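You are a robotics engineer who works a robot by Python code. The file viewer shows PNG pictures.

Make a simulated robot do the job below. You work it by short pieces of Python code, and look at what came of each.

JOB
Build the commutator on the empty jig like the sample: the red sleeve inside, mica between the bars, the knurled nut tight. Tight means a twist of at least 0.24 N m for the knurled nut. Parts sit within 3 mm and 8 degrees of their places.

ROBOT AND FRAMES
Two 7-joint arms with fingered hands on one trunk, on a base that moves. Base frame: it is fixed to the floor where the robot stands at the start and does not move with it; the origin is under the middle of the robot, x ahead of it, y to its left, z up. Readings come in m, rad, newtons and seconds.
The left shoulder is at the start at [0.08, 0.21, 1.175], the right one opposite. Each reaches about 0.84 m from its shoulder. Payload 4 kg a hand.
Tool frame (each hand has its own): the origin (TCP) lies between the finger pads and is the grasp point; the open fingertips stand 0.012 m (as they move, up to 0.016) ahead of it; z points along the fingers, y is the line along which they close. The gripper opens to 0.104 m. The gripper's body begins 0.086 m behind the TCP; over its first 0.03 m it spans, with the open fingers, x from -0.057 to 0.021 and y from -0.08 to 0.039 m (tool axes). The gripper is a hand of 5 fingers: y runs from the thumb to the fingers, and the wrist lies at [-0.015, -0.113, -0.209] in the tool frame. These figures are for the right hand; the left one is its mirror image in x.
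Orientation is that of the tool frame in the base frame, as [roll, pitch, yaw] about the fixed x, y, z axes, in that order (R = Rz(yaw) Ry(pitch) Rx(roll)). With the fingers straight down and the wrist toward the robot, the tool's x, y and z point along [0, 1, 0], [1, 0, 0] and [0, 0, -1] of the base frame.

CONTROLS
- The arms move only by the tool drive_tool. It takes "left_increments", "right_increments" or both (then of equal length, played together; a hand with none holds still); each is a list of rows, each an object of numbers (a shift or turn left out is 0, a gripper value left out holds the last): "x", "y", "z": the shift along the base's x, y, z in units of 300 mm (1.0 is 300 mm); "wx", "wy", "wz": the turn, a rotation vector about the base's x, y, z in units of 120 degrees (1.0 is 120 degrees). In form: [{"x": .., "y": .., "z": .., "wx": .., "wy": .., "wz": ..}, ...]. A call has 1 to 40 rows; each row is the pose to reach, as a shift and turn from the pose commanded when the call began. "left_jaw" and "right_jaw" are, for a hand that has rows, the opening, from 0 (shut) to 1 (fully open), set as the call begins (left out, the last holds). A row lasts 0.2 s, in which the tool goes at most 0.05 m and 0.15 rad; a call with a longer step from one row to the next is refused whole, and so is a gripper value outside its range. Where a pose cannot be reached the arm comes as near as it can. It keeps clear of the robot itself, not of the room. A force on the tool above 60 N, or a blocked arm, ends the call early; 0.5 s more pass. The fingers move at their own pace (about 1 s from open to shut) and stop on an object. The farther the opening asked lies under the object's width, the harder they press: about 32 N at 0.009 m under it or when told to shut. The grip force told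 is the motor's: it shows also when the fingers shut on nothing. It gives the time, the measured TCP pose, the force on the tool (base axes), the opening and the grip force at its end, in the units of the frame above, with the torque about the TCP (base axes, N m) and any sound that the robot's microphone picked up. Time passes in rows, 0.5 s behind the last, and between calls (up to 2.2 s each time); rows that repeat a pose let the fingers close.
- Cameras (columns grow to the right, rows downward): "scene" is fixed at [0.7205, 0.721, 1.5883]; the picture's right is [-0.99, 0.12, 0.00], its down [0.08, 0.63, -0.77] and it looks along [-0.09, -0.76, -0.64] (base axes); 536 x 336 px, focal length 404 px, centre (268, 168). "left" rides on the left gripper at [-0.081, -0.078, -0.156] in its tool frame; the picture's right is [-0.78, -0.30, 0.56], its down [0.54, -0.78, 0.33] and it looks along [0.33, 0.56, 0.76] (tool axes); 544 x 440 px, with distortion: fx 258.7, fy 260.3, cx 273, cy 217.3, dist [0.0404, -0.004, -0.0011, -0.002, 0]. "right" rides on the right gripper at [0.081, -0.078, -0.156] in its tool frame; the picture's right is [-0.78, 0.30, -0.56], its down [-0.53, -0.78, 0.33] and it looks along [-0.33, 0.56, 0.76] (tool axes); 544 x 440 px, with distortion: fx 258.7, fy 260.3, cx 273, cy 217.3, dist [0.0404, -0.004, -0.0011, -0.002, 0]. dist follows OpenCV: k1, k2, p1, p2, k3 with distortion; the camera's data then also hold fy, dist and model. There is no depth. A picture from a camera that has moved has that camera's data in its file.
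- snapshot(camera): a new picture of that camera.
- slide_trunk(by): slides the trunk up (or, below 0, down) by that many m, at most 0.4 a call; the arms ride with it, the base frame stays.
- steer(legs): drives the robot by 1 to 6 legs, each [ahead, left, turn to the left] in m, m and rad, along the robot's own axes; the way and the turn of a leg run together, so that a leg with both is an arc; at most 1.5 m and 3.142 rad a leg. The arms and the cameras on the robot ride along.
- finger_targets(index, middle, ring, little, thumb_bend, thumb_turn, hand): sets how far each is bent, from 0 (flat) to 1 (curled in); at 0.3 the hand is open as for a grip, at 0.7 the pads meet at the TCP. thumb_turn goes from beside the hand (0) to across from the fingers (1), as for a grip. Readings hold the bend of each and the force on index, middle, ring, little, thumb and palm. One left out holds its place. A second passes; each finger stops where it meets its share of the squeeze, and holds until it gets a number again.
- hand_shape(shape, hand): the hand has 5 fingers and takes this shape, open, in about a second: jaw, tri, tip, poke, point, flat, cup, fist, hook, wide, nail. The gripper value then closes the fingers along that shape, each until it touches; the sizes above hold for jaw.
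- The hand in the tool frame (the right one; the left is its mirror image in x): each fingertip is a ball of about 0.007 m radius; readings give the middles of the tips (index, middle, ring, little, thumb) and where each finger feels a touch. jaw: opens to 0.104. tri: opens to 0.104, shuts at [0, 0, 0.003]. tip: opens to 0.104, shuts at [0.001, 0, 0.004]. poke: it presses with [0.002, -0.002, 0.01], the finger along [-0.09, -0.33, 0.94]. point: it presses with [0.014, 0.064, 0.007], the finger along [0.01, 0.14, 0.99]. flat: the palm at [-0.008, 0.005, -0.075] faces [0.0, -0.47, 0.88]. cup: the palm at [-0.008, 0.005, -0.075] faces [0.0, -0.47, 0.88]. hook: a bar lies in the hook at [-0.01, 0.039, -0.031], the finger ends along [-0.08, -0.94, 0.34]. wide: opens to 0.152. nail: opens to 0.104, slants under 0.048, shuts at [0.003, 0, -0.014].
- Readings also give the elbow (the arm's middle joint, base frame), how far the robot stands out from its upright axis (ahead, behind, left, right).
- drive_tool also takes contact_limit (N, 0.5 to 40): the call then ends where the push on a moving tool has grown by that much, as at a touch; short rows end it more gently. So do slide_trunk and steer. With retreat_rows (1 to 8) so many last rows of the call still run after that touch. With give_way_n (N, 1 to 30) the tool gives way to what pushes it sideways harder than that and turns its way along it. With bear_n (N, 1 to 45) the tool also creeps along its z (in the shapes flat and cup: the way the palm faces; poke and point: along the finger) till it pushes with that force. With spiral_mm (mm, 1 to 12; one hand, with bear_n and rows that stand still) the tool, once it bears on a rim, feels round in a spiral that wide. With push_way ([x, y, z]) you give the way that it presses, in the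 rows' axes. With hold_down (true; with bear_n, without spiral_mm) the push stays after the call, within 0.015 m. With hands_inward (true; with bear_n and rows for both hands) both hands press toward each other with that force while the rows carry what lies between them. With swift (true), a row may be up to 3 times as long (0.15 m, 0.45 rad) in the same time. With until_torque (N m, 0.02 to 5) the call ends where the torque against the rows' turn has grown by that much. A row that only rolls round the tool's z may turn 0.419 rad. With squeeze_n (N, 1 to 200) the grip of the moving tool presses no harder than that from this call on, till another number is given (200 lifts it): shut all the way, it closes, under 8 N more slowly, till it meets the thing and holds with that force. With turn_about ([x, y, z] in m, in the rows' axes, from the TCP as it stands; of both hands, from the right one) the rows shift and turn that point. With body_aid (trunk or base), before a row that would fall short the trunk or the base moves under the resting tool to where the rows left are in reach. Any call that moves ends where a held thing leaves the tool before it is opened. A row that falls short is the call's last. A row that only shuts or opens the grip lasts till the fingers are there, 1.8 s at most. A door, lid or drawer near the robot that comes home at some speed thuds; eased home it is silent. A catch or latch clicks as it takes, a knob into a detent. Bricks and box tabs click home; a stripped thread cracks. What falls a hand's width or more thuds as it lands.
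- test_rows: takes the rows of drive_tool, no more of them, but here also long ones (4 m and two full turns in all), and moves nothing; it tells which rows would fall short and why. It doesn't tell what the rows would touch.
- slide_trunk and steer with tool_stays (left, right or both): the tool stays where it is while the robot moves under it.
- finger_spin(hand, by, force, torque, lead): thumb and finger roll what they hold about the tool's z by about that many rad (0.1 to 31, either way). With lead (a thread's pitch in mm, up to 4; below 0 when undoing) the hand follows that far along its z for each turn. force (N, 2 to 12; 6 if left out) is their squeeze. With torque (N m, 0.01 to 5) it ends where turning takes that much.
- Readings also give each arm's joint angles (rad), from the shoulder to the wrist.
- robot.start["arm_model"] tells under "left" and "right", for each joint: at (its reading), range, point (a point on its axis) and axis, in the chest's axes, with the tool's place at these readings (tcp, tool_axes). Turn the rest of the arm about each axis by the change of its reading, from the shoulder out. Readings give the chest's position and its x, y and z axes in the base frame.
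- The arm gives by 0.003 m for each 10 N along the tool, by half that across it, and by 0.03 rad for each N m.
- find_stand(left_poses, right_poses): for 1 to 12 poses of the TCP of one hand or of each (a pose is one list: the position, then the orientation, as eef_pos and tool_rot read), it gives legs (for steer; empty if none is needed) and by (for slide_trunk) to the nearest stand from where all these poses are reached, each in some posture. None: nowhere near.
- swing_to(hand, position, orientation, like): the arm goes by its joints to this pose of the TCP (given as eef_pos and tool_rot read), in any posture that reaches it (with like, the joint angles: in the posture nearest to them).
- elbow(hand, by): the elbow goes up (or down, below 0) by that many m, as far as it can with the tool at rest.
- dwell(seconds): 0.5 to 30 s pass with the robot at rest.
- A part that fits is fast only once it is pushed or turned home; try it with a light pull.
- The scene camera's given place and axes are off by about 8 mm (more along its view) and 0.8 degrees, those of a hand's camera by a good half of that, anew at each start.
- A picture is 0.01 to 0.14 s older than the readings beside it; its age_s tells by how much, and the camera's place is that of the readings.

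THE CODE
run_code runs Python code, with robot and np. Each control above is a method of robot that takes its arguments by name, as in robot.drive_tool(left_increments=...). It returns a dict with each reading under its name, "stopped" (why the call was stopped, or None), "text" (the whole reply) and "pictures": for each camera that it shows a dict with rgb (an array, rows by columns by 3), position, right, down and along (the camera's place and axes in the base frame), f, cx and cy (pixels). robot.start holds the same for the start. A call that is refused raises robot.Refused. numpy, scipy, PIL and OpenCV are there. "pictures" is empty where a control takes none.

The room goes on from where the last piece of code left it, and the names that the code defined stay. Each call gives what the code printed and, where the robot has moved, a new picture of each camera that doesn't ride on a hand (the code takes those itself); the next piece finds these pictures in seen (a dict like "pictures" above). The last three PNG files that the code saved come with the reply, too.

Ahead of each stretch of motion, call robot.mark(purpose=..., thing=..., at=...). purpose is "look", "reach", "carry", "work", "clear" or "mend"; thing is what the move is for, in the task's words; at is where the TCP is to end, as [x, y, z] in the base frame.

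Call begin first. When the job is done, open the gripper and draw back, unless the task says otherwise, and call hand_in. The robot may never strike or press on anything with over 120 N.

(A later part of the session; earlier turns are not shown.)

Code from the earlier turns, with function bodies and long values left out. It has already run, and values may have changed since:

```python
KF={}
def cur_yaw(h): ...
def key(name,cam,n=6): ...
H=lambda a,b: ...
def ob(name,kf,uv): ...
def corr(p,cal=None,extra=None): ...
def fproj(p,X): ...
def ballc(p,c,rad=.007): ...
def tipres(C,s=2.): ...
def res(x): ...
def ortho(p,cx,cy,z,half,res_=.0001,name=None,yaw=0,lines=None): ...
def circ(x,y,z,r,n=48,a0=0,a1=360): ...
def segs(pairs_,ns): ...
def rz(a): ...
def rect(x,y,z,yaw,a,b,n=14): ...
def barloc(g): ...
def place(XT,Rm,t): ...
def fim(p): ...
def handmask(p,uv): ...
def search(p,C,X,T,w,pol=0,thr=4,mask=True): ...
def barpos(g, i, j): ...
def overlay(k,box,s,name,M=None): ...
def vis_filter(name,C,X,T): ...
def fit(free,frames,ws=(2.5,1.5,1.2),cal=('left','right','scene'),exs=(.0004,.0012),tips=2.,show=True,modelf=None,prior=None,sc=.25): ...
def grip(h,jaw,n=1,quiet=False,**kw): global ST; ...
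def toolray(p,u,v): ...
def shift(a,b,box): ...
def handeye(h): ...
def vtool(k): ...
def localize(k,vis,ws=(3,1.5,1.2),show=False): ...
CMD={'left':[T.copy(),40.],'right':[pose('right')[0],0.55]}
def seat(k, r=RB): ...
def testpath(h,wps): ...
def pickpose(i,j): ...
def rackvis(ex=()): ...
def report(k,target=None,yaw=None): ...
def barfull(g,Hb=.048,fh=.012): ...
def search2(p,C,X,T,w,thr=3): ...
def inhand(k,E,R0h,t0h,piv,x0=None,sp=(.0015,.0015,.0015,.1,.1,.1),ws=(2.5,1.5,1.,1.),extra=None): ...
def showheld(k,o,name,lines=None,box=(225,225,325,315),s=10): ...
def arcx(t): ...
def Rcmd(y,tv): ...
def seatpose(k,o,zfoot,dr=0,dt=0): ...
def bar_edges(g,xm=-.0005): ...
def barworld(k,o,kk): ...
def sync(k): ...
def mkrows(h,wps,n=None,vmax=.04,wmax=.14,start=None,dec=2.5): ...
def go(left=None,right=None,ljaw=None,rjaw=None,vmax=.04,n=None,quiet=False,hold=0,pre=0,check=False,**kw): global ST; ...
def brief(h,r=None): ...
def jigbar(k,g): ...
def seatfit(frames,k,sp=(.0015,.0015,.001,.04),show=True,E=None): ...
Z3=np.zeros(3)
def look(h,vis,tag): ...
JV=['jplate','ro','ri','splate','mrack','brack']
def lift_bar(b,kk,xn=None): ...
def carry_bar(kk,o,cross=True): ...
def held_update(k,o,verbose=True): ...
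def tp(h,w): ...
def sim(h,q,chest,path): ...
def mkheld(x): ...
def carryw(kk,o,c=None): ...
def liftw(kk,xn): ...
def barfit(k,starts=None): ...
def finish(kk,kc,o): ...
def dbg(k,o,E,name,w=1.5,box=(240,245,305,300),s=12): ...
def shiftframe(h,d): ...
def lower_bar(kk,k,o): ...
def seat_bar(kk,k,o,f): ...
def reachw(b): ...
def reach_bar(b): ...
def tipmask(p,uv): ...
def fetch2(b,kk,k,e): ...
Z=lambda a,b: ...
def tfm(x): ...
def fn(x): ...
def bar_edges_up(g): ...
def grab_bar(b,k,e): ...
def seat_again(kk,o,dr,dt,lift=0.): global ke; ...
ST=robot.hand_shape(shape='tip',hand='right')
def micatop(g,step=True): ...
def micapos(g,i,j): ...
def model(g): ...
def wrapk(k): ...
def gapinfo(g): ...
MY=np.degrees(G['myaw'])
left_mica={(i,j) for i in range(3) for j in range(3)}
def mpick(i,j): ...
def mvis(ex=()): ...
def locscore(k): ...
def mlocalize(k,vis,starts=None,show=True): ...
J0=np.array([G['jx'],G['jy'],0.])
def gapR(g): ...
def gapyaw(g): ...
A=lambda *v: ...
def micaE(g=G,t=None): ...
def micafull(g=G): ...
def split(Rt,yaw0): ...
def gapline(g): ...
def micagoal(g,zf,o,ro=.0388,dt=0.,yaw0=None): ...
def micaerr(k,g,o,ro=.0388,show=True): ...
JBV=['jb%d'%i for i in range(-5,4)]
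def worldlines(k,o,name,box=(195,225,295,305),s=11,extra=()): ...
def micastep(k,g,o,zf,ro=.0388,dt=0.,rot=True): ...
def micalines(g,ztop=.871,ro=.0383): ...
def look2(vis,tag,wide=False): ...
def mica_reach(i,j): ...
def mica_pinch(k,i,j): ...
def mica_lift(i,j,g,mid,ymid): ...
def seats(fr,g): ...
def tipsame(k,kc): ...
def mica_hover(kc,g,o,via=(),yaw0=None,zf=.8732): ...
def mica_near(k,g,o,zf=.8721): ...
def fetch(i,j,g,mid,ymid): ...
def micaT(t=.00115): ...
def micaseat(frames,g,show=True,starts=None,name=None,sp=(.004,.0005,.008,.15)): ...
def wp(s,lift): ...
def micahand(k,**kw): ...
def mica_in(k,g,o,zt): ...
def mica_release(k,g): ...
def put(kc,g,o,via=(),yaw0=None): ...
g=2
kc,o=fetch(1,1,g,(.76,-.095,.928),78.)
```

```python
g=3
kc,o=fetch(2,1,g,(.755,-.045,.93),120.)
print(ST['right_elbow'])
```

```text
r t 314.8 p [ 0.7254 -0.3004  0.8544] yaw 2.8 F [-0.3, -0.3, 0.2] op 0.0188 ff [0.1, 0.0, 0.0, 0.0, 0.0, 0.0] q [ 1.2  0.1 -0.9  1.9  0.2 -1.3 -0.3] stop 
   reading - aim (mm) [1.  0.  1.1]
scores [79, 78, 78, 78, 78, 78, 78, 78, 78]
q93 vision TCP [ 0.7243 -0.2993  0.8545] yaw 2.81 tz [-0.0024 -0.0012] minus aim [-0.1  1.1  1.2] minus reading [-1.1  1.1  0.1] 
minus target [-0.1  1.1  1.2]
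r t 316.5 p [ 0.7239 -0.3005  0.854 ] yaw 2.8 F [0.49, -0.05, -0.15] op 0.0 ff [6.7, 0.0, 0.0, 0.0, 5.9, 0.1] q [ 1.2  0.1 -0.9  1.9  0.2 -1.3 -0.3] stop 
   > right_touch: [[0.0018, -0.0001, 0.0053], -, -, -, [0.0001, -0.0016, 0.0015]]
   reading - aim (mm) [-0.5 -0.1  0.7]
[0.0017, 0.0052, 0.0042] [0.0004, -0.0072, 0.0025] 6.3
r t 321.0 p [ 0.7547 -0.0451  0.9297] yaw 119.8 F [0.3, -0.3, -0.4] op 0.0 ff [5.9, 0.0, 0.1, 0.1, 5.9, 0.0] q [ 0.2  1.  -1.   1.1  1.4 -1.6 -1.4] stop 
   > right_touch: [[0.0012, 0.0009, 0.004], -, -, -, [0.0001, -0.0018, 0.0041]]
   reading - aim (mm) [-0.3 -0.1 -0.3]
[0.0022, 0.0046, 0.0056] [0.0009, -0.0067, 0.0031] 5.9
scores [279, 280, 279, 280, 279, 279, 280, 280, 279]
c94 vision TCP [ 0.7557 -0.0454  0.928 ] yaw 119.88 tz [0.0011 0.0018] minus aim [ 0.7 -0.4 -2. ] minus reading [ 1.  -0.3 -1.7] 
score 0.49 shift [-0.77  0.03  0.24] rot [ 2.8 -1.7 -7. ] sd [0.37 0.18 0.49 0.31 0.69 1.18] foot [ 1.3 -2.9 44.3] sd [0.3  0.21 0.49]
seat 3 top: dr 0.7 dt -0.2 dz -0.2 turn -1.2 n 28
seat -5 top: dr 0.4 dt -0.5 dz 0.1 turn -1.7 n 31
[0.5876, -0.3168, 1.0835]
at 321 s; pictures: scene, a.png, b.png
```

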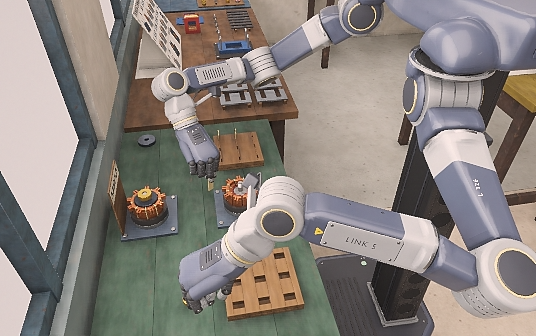

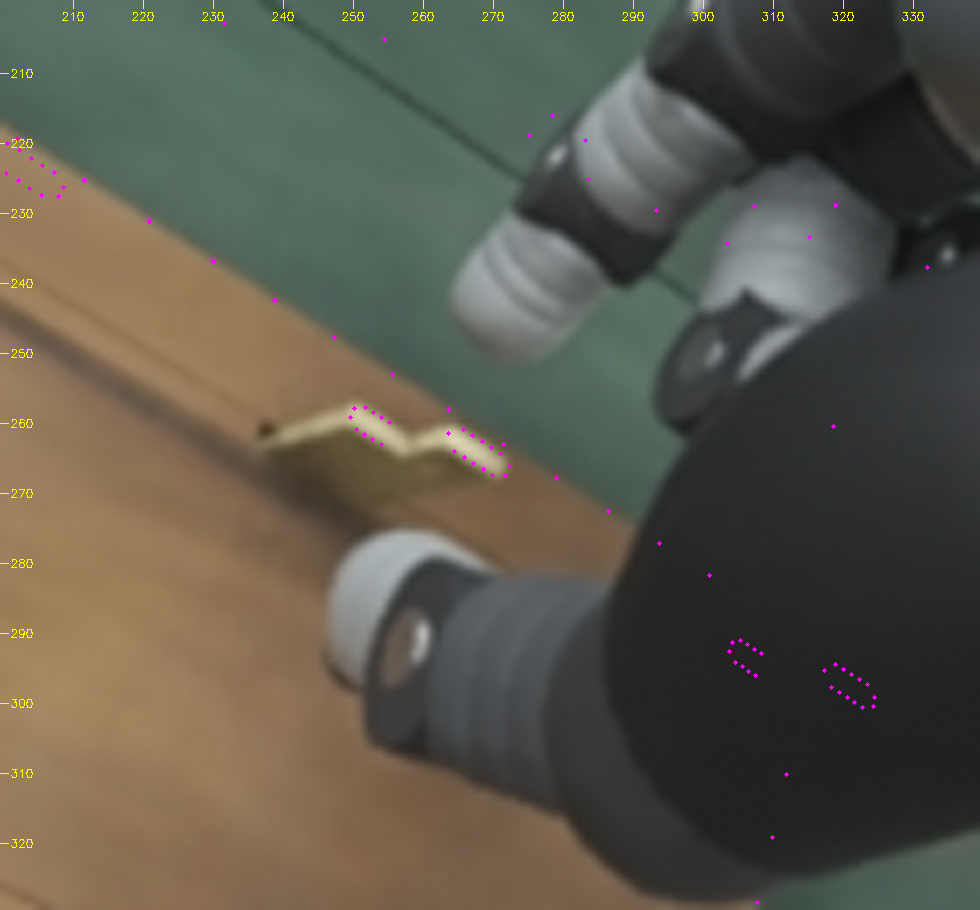

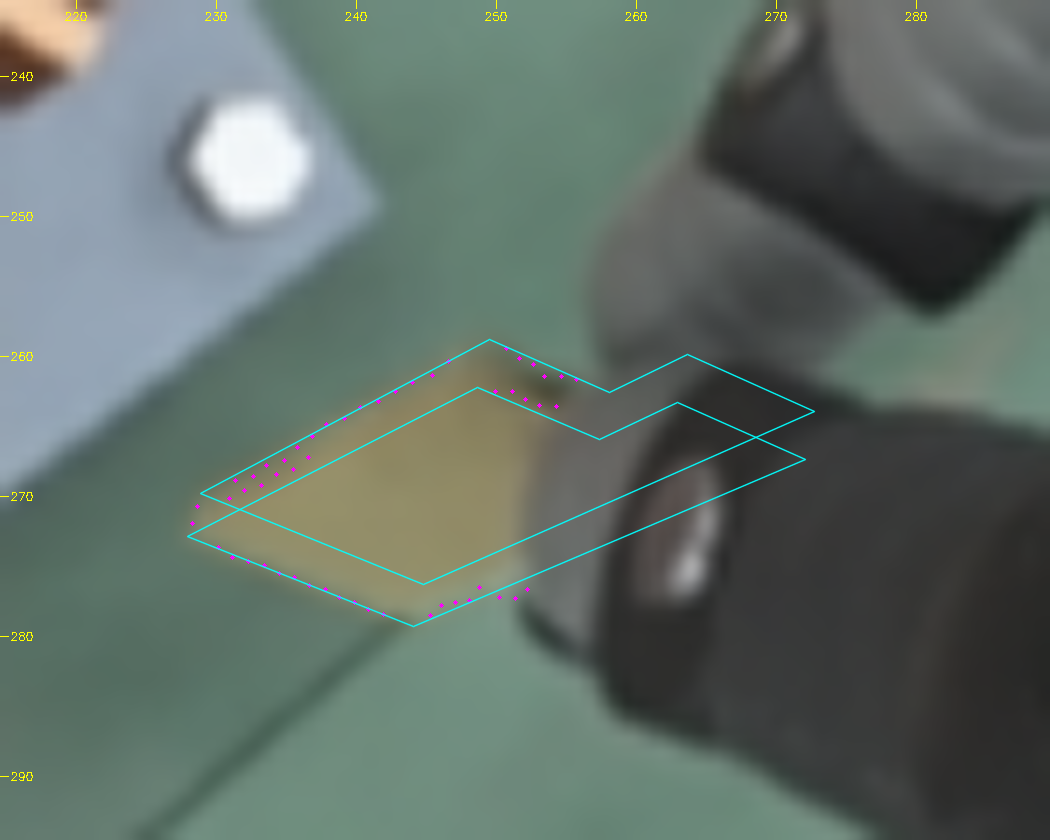

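```python
k=put(kc,g,o); print(ST['right_elbow'])
```

```text
r t 322.5 p [ 0.7003 -0.0308  0.9186] yaw 133.8 F [-0.6, 0.1, -0.5] op 0.0 ff [5.9, 0.0, 0.0, 0.1, 5.8, 0.0] q [ 0.2  1.  -1.   1.1  1.5 -1.7 -1.5] stop 
   > right_touch: [[0.0014, 0.0011, 0.0037], -, -, -, [0.0005, -0.0019, 0.0038]]
   reading - aim (mm) [-0.5  1.2  1. ]
scores [261, 260, 260, 47, 260, 261, 260, 260, 261]
h95 vision TCP [ 0.6998 -0.032   0.9189] yaw 133.91 tz [-0.0554  0.0056] minus aim [-0.9  0.   1.3] minus reading [-0.5 -1.2  0.3] 
gap 3 w [2.8 2.8 2.9] foot dr -0.73 dt 0.59 z 874.6 rot [-0.2  0.2 -0.2]
r t 323.2 p [ 0.7017 -0.0312  0.9167] yaw 133.8 F [-0.7, -0.3, -0.6] op 0.0 ff [5.9, 0.0, 0.0, 0.1, 5.8, 0.0] q [ 0.2  1.  -1.   1.1  1.5 -1.7 -1.5] stop 
   > right_touch: [[0.0009, 0.0006, 0.0039], -, -, -, [0.0009, -0.002, 0.0037]]
   reading - aim (mm) [0.9 0.6 0.3]
scores [272, 272, 273, 273, 273, 273, 273, 273, 273]
h96 vision TCP [ 0.7012 -0.0325  0.9166] yaw 133.88 tz [-0.0546  0.005 ] minus aim [ 0.5 -0.7  0.1] minus reading [-0.5 -1.3 -0.1] 
gap 3 w [2.8 2.8 2.9] foot dr -0.32 dt -0.87 z 872.2 rot [-0.3  0.2 -0.2]
r t 326.5 p [ 0.7005 -0.0304  0.8875] yaw 133.9 F [0.1, -0.3, 0.9] op 0.0 ff [5.9, 0.0, 0.0, 0.0, 5.9, 0.0] q [ 0.2  0.9 -1.1  1.1  1.4 -1.7 -1.6] stop 
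   > right_touch: [[0.0019, 0.0013, 0.0041], -, -, -, [0.0011, -0.002, 0.004]]
   reading - aim (mm) [0.1 1.8 1.4]
scores [226, 226, 225, 226, 226, 226, 226, 226, 226]
i97 vision TCP [ 0.7009 -0.0319  0.8855] yaw 133.81 tz [-0.0557  0.0067] minus aim [ 0.5  0.3 -0.6] minus reading [ 0.4 -1.5 -2. ] 
gap 3 w [2.8 2.8 2.9] foot dr -0.00 dt -0.13 z 841.2 rot [-0.2  0.2 -0.3]
r t 328.6 p [ 0.7011 -0.0318  0.888 ] yaw 133.9 F [0.4, 0.0, 0.1] op 0.0228 ff [0.0, 0.0, 0.1, 0.0, 0.0, 0.0] q [ 0.2  0.9 -1.1  1.1  1.5 -1.7 -1.6] stop 
   reading - aim (mm) [ 0.2  0.1 -0.5]
scores [236, 236, 236, 236, 236, 236, 236, 236, 236]
i98 vision TCP [ 0.7005 -0.0321  0.8883] yaw 133.86 tz [-0.0558  0.0047] minus aim [-0.3 -0.2 -0.2] minus reading [-0.6 -0.3  0.3] 
mica 3 top: dr -0.9 dt -0.0 dz 1.4 lean out -9.0 sd [0.6 0.5 1.2 2.5] n 23
done
[0.578, -0.3058, 1.0624]
at 329 s; pictures: scene, c.png, d.png
```

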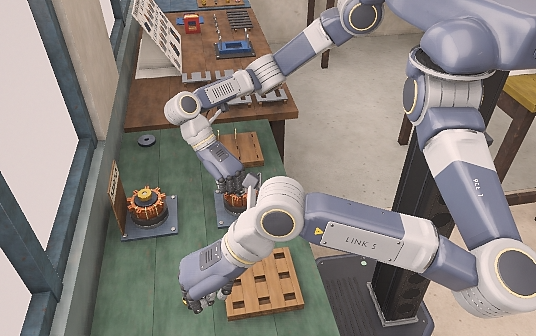

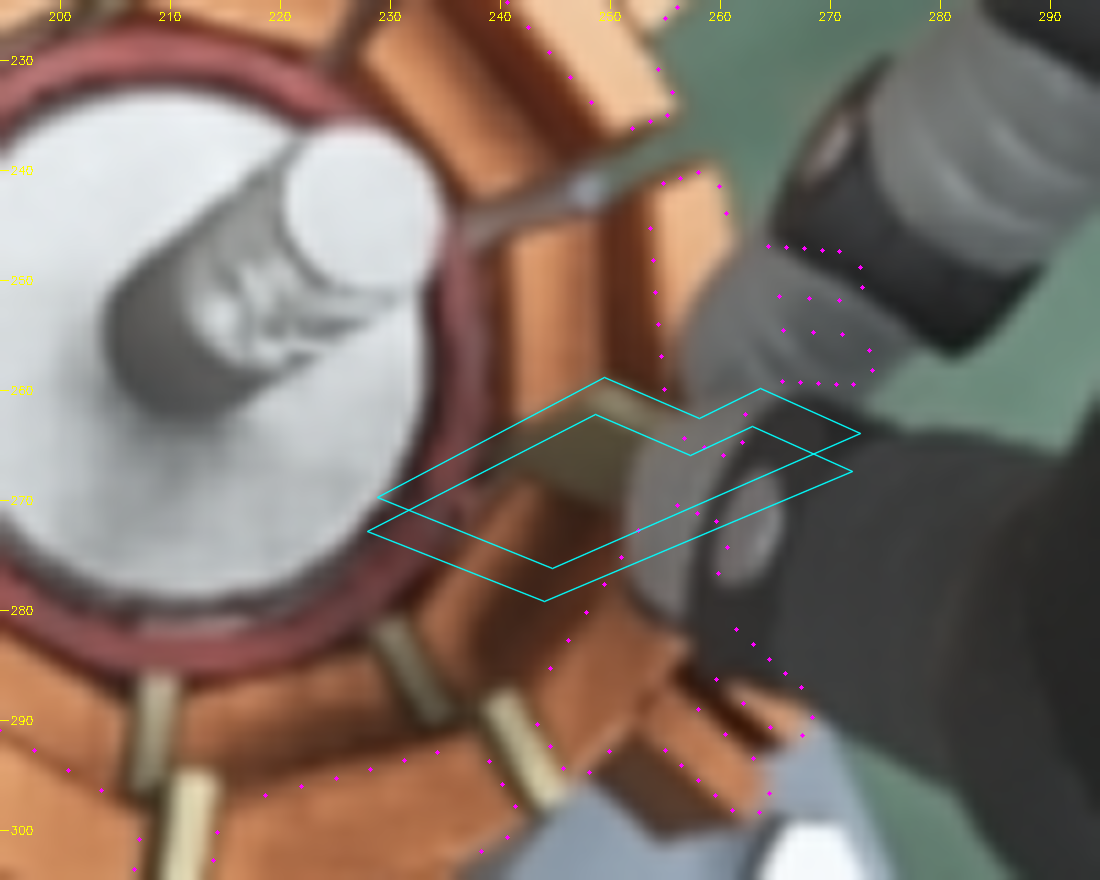

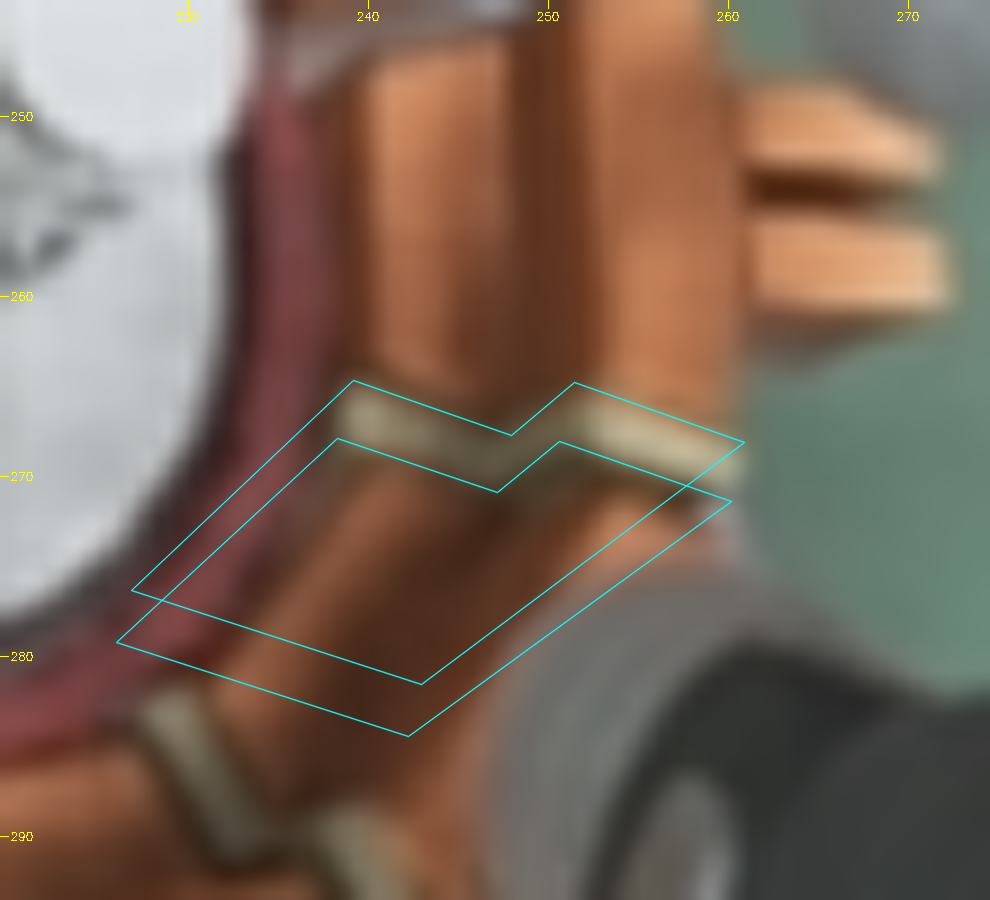

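```python
print(robot.start['arm_model']['right']['range'])
for gg,ex in ((4,0),(4,8),(5,0),(5,5),(5,10)):
    P,y,tv=micagoal(gg,.8735,o)
    print(y+ex,tp('right',[(CMD['right'][0]+[0,0,.04],CMD['right'][1]),(P+[0,0,.01],y+ex,tv),(P-[0,0,.033],y+ex,tv)]))
g=4
kc,o=fetch(2,0,g,(.735,0.,.933),158.)
print(ST['right_elbow'])
micaseat([kc,k],3)
```

```text
[[-1.8675, 1.8675], [-1.15192, 2.16421], [-2.56563, 2.56563], [0.03491, 2.56563], [-2.86234, 2.86234], [-2.00713, 2.00713], [-3.00197, 3.00197]]
174.8349511559811 ['every row is in reach']
182.8349511559811 ['every row is in reach']
215.82846200566135 ['every row is in reach']
220.82846200566135 ['every row is in reach']
225.82846200566135 ['every row is in reach']
r t 334.6 p [ 0.7253 -0.355   0.8547] yaw 2.5 F [0.8, 0.6, -0.2] op 0.0228 ff [0.1, 0.0, 0.0, 0.0, 0.0, 0.1] q [ 1.3  0.2 -0.9  1.8  0.4 -1.3 -0.4] stop 
   reading - aim (mm) [-1.6  0.1  1.4]
scores [30, 42, 39, 30, 39, 36, 38, 30, 30]
q99 vision TCP [ 0.7267 -0.3537  0.8543] yaw 2.69 tz [-0.0016 -0.0003] minus aim [-0.3  1.4  1. ] minus reading [ 1.4  1.3 -0.4] 
minus target [-0.3  1.4  1. ]
r t 336.3 p [ 0.7266 -0.3559  0.8542] yaw 2.5 F [0.19, -0.1, 0.09] op 0.0 ff [7.1, 0.1, 0.0, 0.0, 6.3, 0.0] q [ 1.3  0.2 -0.9  1.8  0.4 -1.3 -0.4] stop 
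   > right_touch: [[0.0027, -0.002, 0.0044], -, -, -, [0.0006, -0.0035, 0.0024]]
   reading - aim (mm) [-0.3 -0.8  0.9]
[0.0017, 0.0031, 0.0048] [-0.0001, -0.0105, 0.0032] 5.8
r t 341.6 p [ 0.734  -0.0018  0.9326] yaw 157.8 F [1.1, 0.3, 0.7] op 0.0 ff [8.4, 0.1, 0.1, 0.0, 8.3, 0.0] q [-0.1  1.2 -1.1  0.7  1.5 -1.9 -2. ] stop 
   > right_touch: [[0.0007, -0.0022, 0.0042], -, -, -, [0.0003, -0.0047, 0.0034]]
   reading - aim (mm) [-1.  -1.8 -0.4]
[0.0023, 0.0021, 0.0043] [-0.0001, -0.0091, 0.0028] 6.2
scores [266, 266, 266, 266, 266, 267, 266, 267, 266]
c100 vision TCP [ 0.7358 -0.0014  0.9313] yaw 157.90 tz [ 0.0002 -0.0046] minus aim [ 0.8 -1.4 -1.7] minus reading [ 1.8  0.4 -1.3] 
score 0.73 shift [-0.16  0.    0.27] rot [-1.  -1.9 -9.8] sd [0.39 0.2  0.54 0.29 0.71 0.76] foot [ 1.9 -2.8 44.4] sd [0.31 0.23 0.54]
seat -5 top: dr 0.5 dt -0.4 dz -0.1 turn -1.4 n 26
seat -4 top: dr -0.0 dt -0.2 dz -0.0 turn -0.3 n 29
[0.626, -0.2385, 1.128]
mica 3 top: dr -0.3 dt 0.2 dz 0.5 lean out -6.0 sd [0.3 0.3 0.6 1.7] n 43
at 342 s; pictures: scene, a.png, b.png
```

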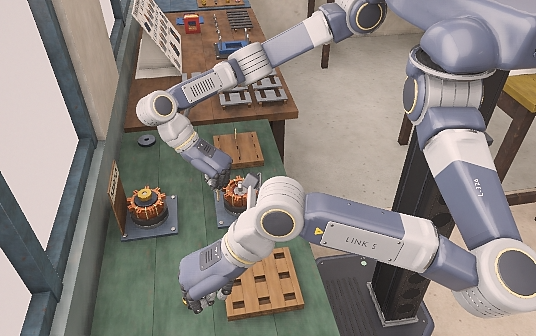

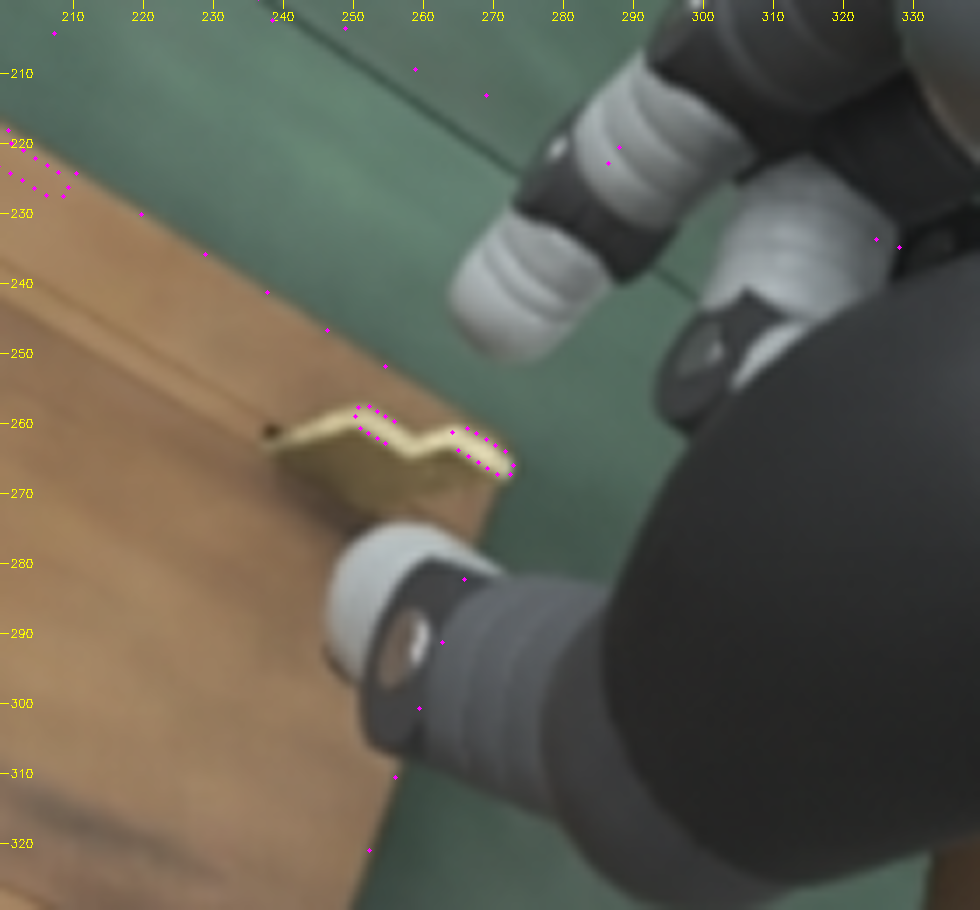

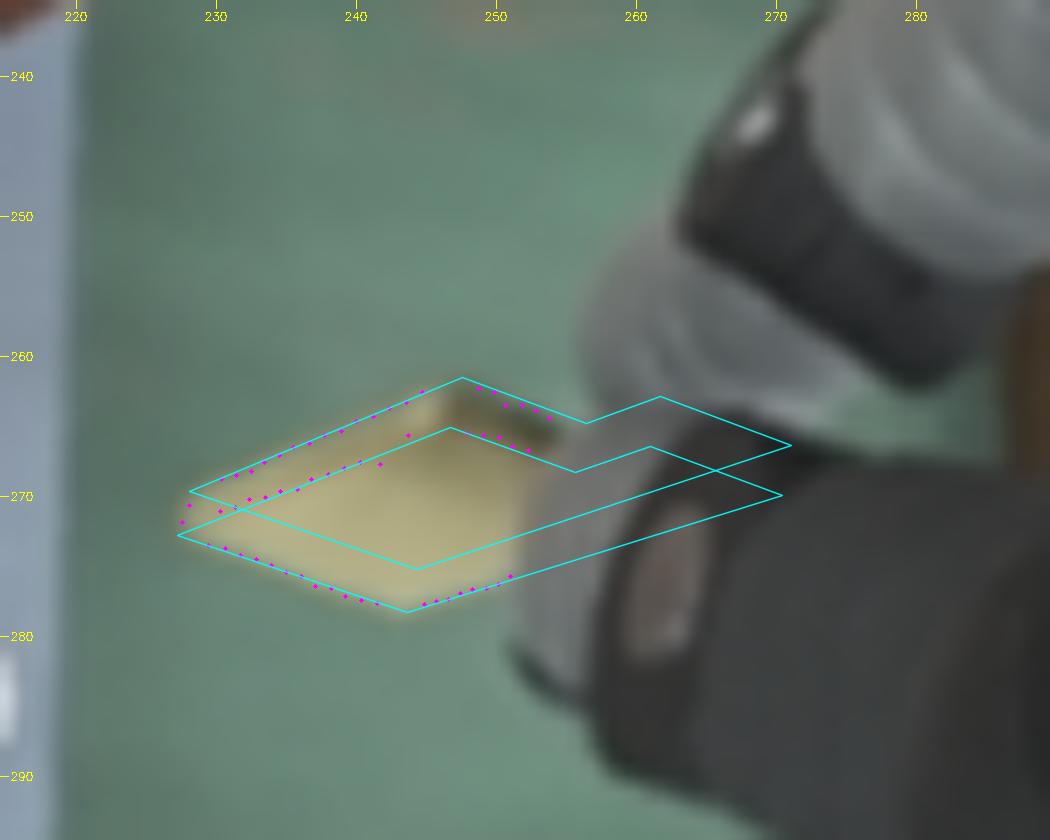

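```python
k=put(kc,g,o); print(ST['right_elbow'])
```

```text
r t 343.3 p [ 0.6754 -0.0243  0.9191] yaw 172.0 F [0.0, 0.7, 0.1] op 0.0 ff [8.3, 0.1, 0.0, 0.0, 8.2, 0.0] q [ 0.   1.2 -1.3  1.   1.7 -1.8 -2. ] stop 
   > right_touch: [[0.0015, -0.0024, 0.0042], -, -, -, [0.0011, -0.004, 0.0028]]
   reading - aim (mm) [-0.6 -0.1  1.6]
scores [275, 274, 274, 275, 275, 274, 274, 275, 274]
h101 vision TCP [ 0.6766 -0.0245  0.9185] yaw 172.02 tz [ 0.0163 -0.0377] minus aim [ 0.7 -0.3  1.1] minus reading [ 1.2 -0.2 -0.6] 
gap 4 w [2.9 2.8 2.6] foot dr -0.49 dt -0.65 z 874.3 rot [-0.   0.3  0.1]
r t 344.3 p [ 0.675  -0.0233  0.9166] yaw 172.0 F [-0.3, -0.3, -0.4] op 0.0 ff [8.0, 0.0, 0.1, 0.0, 8.2, 0.0] q [ 0.   1.2 -1.3  1.   1.7 -1.8 -2. ] stop 
   > right_touch: [[0.0012, -0.0028, 0.0032], -, -, -, [0.001, -0.0038, 0.0035]]
   reading - aim (mm) [-1.   0.7  0.3]
scores [277, 277, 277, 277, 278, 277, 277, 277, 277]
h102 vision TCP [ 0.6759 -0.0228  0.9162] yaw 172.03 tz [ 0.0157 -0.0373] minus aim [-0.1  1.2 -0.1] minus reading [ 0.9  0.5 -0.4] 
TIPS MOVED [[ 0.5  0.9 -0.4]
 [ 0.   0.   0. ]]
gap 4 w [2.9 2.8 2.6] foot dr 1.24 dt 0.04 z 871.9 rot [0.  0.2 0.1]
TIPS MOVED [[ 0.5  0.9 -0.4]
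 [ 0.   0.   0. ]]
[0.6246, -0.2714, 1.1294]
at 344 s; pictures: scene, c.png
```

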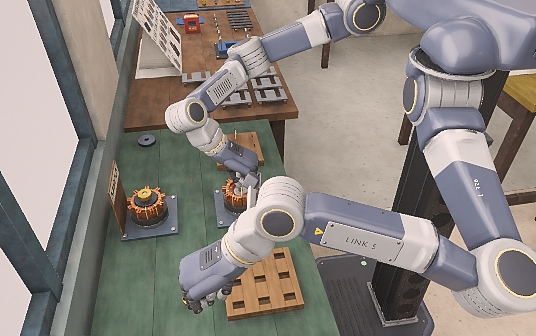

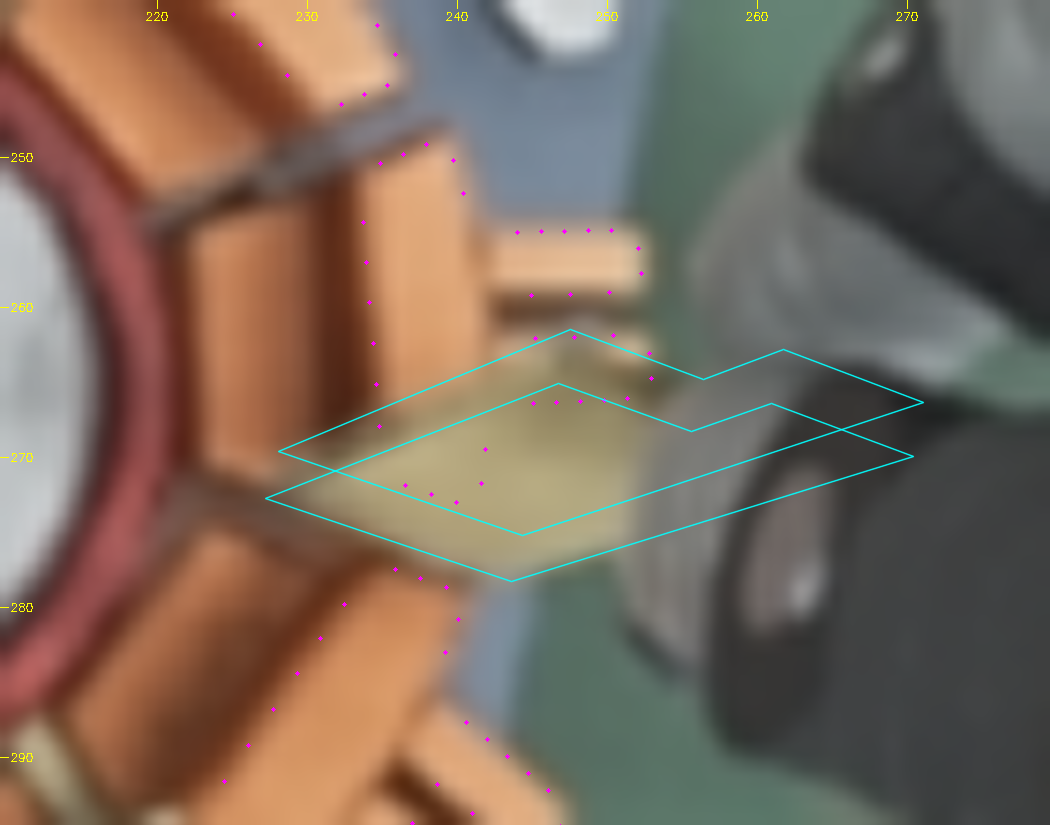

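```python
def mica_in2(k,g,o,zt,ro=.0391,inw=.0007):
    sync(k); P1,y,tv=micastep(k,g,o,.8713,ro=ro,rot=False)
    P2=P1+[0,0,-.005]; P3=P1-gapR(g)@A(inw,0,0); P3[2]=zt
    go(right=[(P1,y,tv,.0006),(P2,y,tv,.0016),(P3+[0,0,.003],y,tv,.0045),(P3,y,tv,.0015)],contact_limit=2.5)
    k=look2(JV+JBV,'i'); same=tipsame(k,kc); e,rv=micaerr(k,g,o); worldlines(k,o,'/tmp/c.png'); return k,e[2]<.8445 and e[0]<.0004
k,okk=mica_in2(k,g,o,.8830+KF[kc]['tips'][4][2])
if okk: k=mica_release(k,g)
print(okk)
```

```text
r t 347.5 p [ 0.6742 -0.0258  0.8862] yaw 172.0 F [0.0, -0.5, 0.7] op 0.0 ff [7.5, 0.0, 0.1, 0.1, 7.8, 0.0] q [ 0.   1.1 -1.4  1.   1.6 -1.8 -2. ] stop 
   > right_touch: [[0.0007, -0.0021, 0.0042], -, -, -, [0.0007, -0.0037, 0.0037]]
   reading - aim (mm) [-1.8 -1.3  0.4]
scores [207, 207, 207, 207, 207, 207, 207, 206, 207]
i103 vision TCP [ 0.675  -0.0256  0.8857] yaw 172.03 tz [ 0.0168 -0.0371] minus aim [-1.  -1.1 -0.1] minus reading [ 0.8  0.2 -0.5] 
TIPS MOVED [[ 0.5  0.9 -0.4]
 [ 0.   0.   0. ]]
gap 4 w [2.9 2.8 2.6] foot dr -1.47 dt 0.99 z 841.4 rot [-0.   0.2  0.1]
r t 349.4 p [ 0.6736 -0.0245  0.889 ] yaw 172.0 F [-0.2, -0.2, 0.5] op 0.021 ff [0.0, 0.1, 0.0, 0.0, 0.1, 0.0] q [ 0.   1.1 -1.4  1.   1.6 -1.8 -2. ] stop 
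   reading - aim (mm) [-1.4  1.1  0.3]
scores [240, 240, 238, 240, 69, 240, 75, 239, 239]
i104 vision TCP [ 0.6748 -0.0252  0.8876] yaw 172.05 tz [ 0.0164 -0.0373] minus aim [-0.2  0.4 -1.1] minus reading [ 1.2 -0.7 -1.4] 
mica 4 top: dr 0.1 dt 0.1 dz -0.5 lean out 1.0 sd [0.7 0.4 1.5 2.8] n 23
True
at 349 s; pictures: scene, c.png, d.png
```

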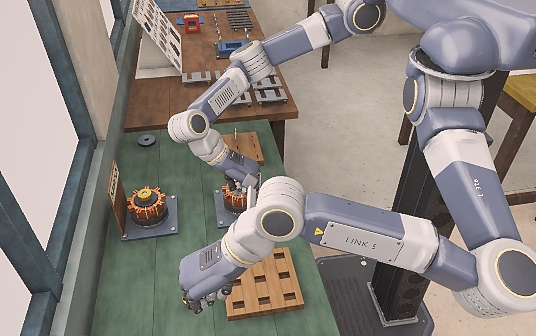

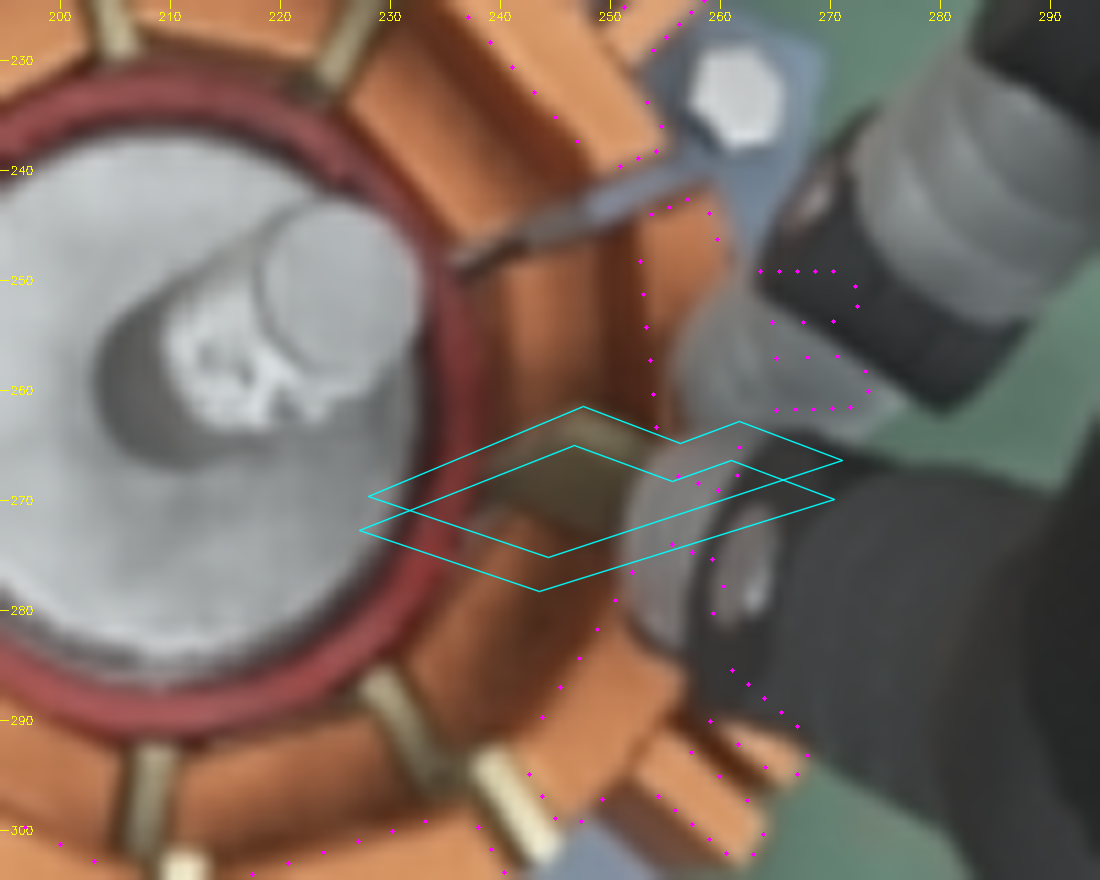

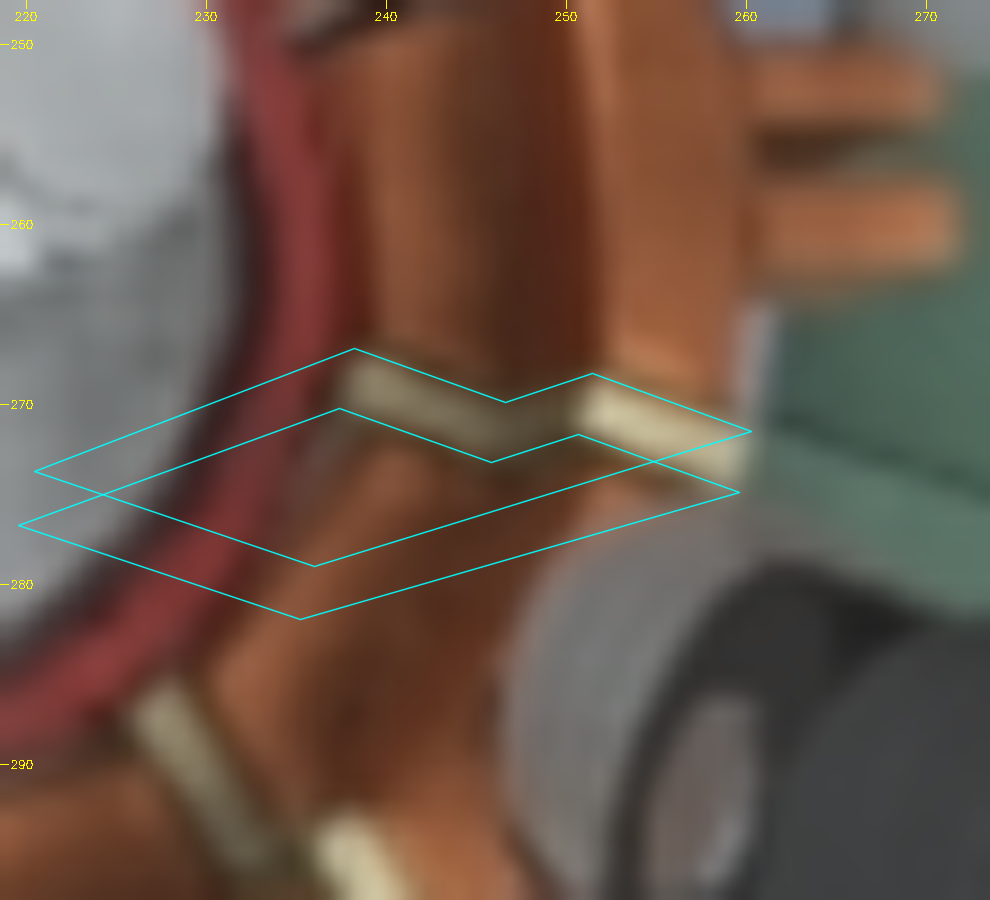

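```python
def mica_lift(i,j,g,mid,ymid):
    p0=CMD['right'][0].copy(); left_mica.discard((i,j)); mid=A(*mid)
    robot.mark(purpose='carry',thing='mica',at=list(map(float,J0+gapR(g)@A(.034,0,.886))))
    w=[(p0+[0,0,.016],MY,Z3,.008),(p0+[0,0,.054]+(mid-p0)*[.05,.05,0],MY+(ymid-MY)*.06,Z3,.025),(A(*(p0*.55+mid*.45)[:2],.944),MY+(ymid-MY)*.45,Z3,.035)]
    go(right=w+[(mid,ymid,Z3,.035)],check=True)
    print(ST['right_fingertips'][0],ST['right_fingertips'][4],ST['right_grasp_force'])
    k=look2(mvis()+JBV,'c'); o=micahand(k); return k,o
g=5; k4g=k
kc,o=fetch(1,0,g,(.672,0.,.946),198.)
print(ST['right_elbow'])
micaseat([kc,k4g],4)
```

```text
r t 356.9 p [ 0.672  -0.3578  0.8557] yaw 2.5 F [0.8, -0.9, -0.4] op 0.021 ff [0.0, 0.0, 0.0, 0.1, 0.0, 0.0] q [ 1.8  0.9 -2.   1.9  0.6 -0.9  0.3] stop 
   reading - aim (mm) [-0.1 -0.1  2.4]
scores [50, 50, 50, 50, 50, 50, 50, 50, 50]
q105 vision TCP [ 0.672  -0.3575  0.8551] yaw 2.60 tz [-0.0016 -0.0026] minus aim [-0.1  0.2  1.8] minus reading [ 0.   0.3 -0.6] 
minus target [-0.1  0.2  1.8]
r t 358.6 p [ 0.6721 -0.3582  0.8536] yaw 2.5 F [0.24, 0.17, 0.45] op 0.0003 ff [6.3, 0.0, 0.0, 0.1, 5.7, 0.0] q [ 1.8  0.9 -2.   1.9  0.6 -0.9  0.3] stop 
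   > right_touch: [[0.0013, 0.0024, 0.0044], -, -, -, [-0.0001, 0.0002, 0.0037]]
   reading - aim (mm) [-0.  -0.5  0.3]
[0.0022, 0.0067, 0.0032] [-0.0002, -0.0049, 0.0026] 6.1
r t 364.9 p [ 0.6718 -0.0001  0.9471] yaw 198.0 F [0.2, 0.0, 0.0] op 0.0003 ff [6.0, 0.0, 0.1, 0.0, 6.1, 0.0] q [-0.1  1.4 -1.7  0.9  1.9 -1.9 -2.4] stop 
   > right_touch: [[0.0023, 0.0016, 0.0043], -, -, -, [0.001, 0.0001, 0.0038]]
   reading - aim (mm) [-0.2 -0.1  1.1]
[0.0022, 0.0067, 0.0032] [0.0003, -0.0058, 0.0028] 5.9
scores [281, 281, 280, 280, 280, 280, 81, 281, 280]
c106 vision TCP [ 0.6728 -0.0001  0.9446] yaw -161.96 tz [-0.0022 -0.006 ] minus aim [ 0.8 -0.1 -1.4] minus reading [ 1.   0.  -2.5] 
score 0.55 shift [ 0.17 -0.05  0.25] rot [ 2.8 -0.6 -3.9] sd [0.4  0.17 0.47 0.31 0.76 0.91] foot [ 3.  -1.5 44.3] sd [0.31 0.22 0.48]
seat -4 top: dr 0.1 dt -0.0 dz -0.1 turn -1.0 n 31
seat -3 top: dr -1.1 dt -0.1 dz -0.1 turn 0.2 n 26
[0.6491, -0.2217, 1.2069]
mica 4 top: dr 0.1 dt 0.1 dz -0.7 lean out -0.2 sd [0.3 0.2 0.7 1.9] n 47
at 365 s; pictures: scene, a.png, b.png
```

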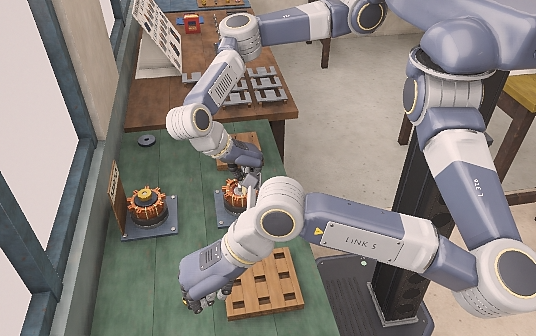

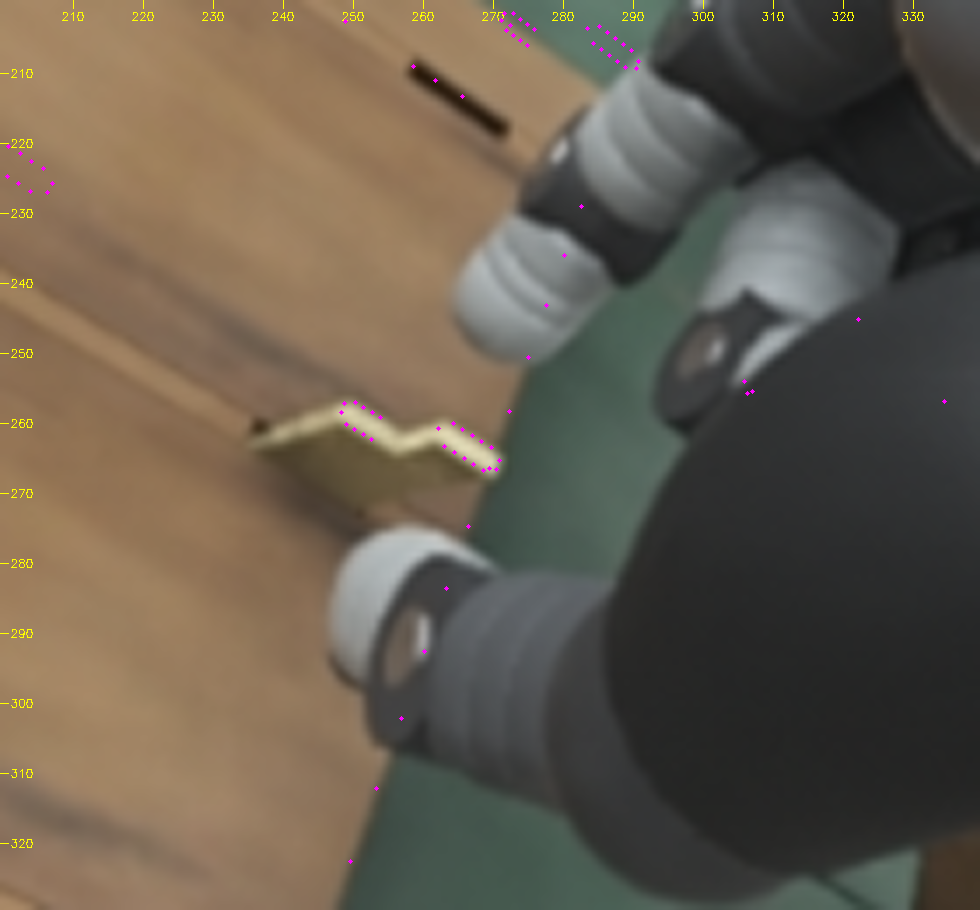

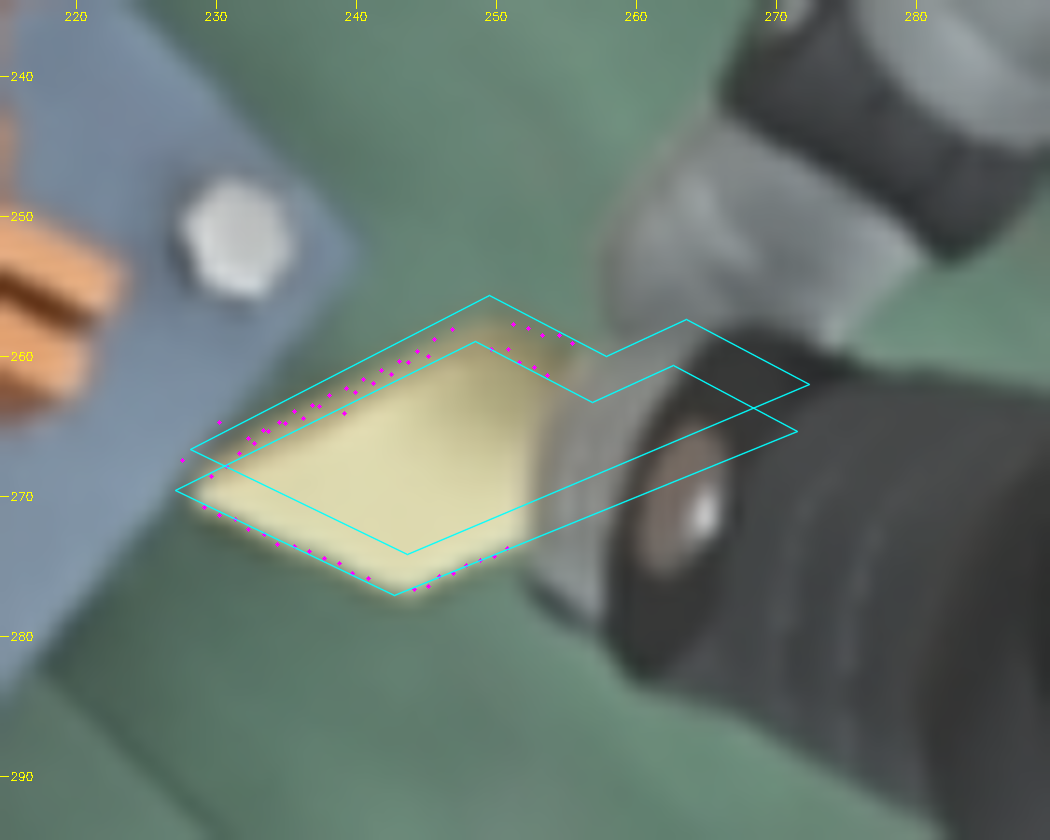

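```python
P,y,tv=micagoal(g,.8735,o); r_=tp('right',[(P+[0,0,.01],y,tv),(P-[0,0,.033],y,tv)]); print(y,r_)
assert r_[0].startswith('every')
k=put(kc,g,o); print(ST['right_elbow'])
```

```text
218.3456242937493 ['every row is in reach']
r t 366.4 p [ 0.6577 -0.0326  0.9193] yaw 218.2 F [-0.5, 0.0, -0.5] op 0.0003 ff [6.0, 0.1, 0.0, 0.0, 6.0, 0.1] q [-0.2  1.4 -1.8  1.   1.8 -1.9 -2.6] stop 
   > right_touch: [[0.0028, 0.0016, 0.0036], -, -, -, [0.0005, -0.0004, 0.0038]]
   reading - aim (mm) [-0.1  0.3  1.8]
scores [292, 292, 292, 292, 293, 292, 292, 292, 292]
h107 vision TCP [ 0.6579 -0.0324  0.9182] yaw -141.76 tz [-0.0338 -0.0434] minus aim [0.1 0.5 0.7] minus reading [ 0.2  0.2 -1.1] 
gap 5 w [2.3 2.2 2. ] foot dr 0.23 dt -0.17 z 873.9 rot [ 0.3  0.1 -0.1]
r t 370.3 p [ 0.6569 -0.0338  0.8866] yaw 218.2 F [0.2, 0.7, 0.0] op 0.0003 ff [6.1, 0.0, 0.0, 0.0, 6.2, 0.0] q [-0.2  1.3 -1.8  0.9  1.8 -1.9 -2.7] stop 
   > right_touch: [[0.0019, 0.0027, 0.0042], -, -, -, [0.001, 0.0003, 0.0047]]
   reading - aim (mm) [-1.4 -0.7  0.8]
scores [236, 236, 236, 236, 236, 236, 236, 236, 236]
i108 vision TCP [ 0.6577 -0.0333  0.8858] yaw -141.79 tz [-0.0343 -0.0429] minus aim [-0.6 -0.1 -0. ] minus reading [ 0.8  0.5 -0.8] 
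gap 5 w [2.3 2.2 2. ] foot dr -0.25 dt 0.50 z 841.5 rot [ 0.3  0.  -0.1]
r t 372.5 p [ 0.6577 -0.0334  0.8894] yaw 218.2 F [-0.6, 0.5, -0.6] op 0.0182 ff [0.0, 0.1, 0.0, 0.0, 0.0, 0.1] q [-0.2  1.3 -1.8  0.9  1.8 -1.9 -2.7] stop 
   reading - aim (mm) [-0.  -0.1  0.6]
scores [241, 241, 242, 242, 242, 242, 239, 242, 242]
i109 vision TCP [ 0.6578 -0.0329  0.8881] yaw -141.75 tz [-0.0342 -0.0437] minus aim [ 0.   0.4 -0.6] minus reading [ 0.1  0.5 -1.3] 
mica 5 top: dr -0.8 dt 0.1 dz -0.4 lean out -0.9 sd [0.5 0.5 1.  2.2] n 25
done
[0.6452, -0.2122, 1.1833]
at 372 s; pictures: scene, c.png, d.png
```

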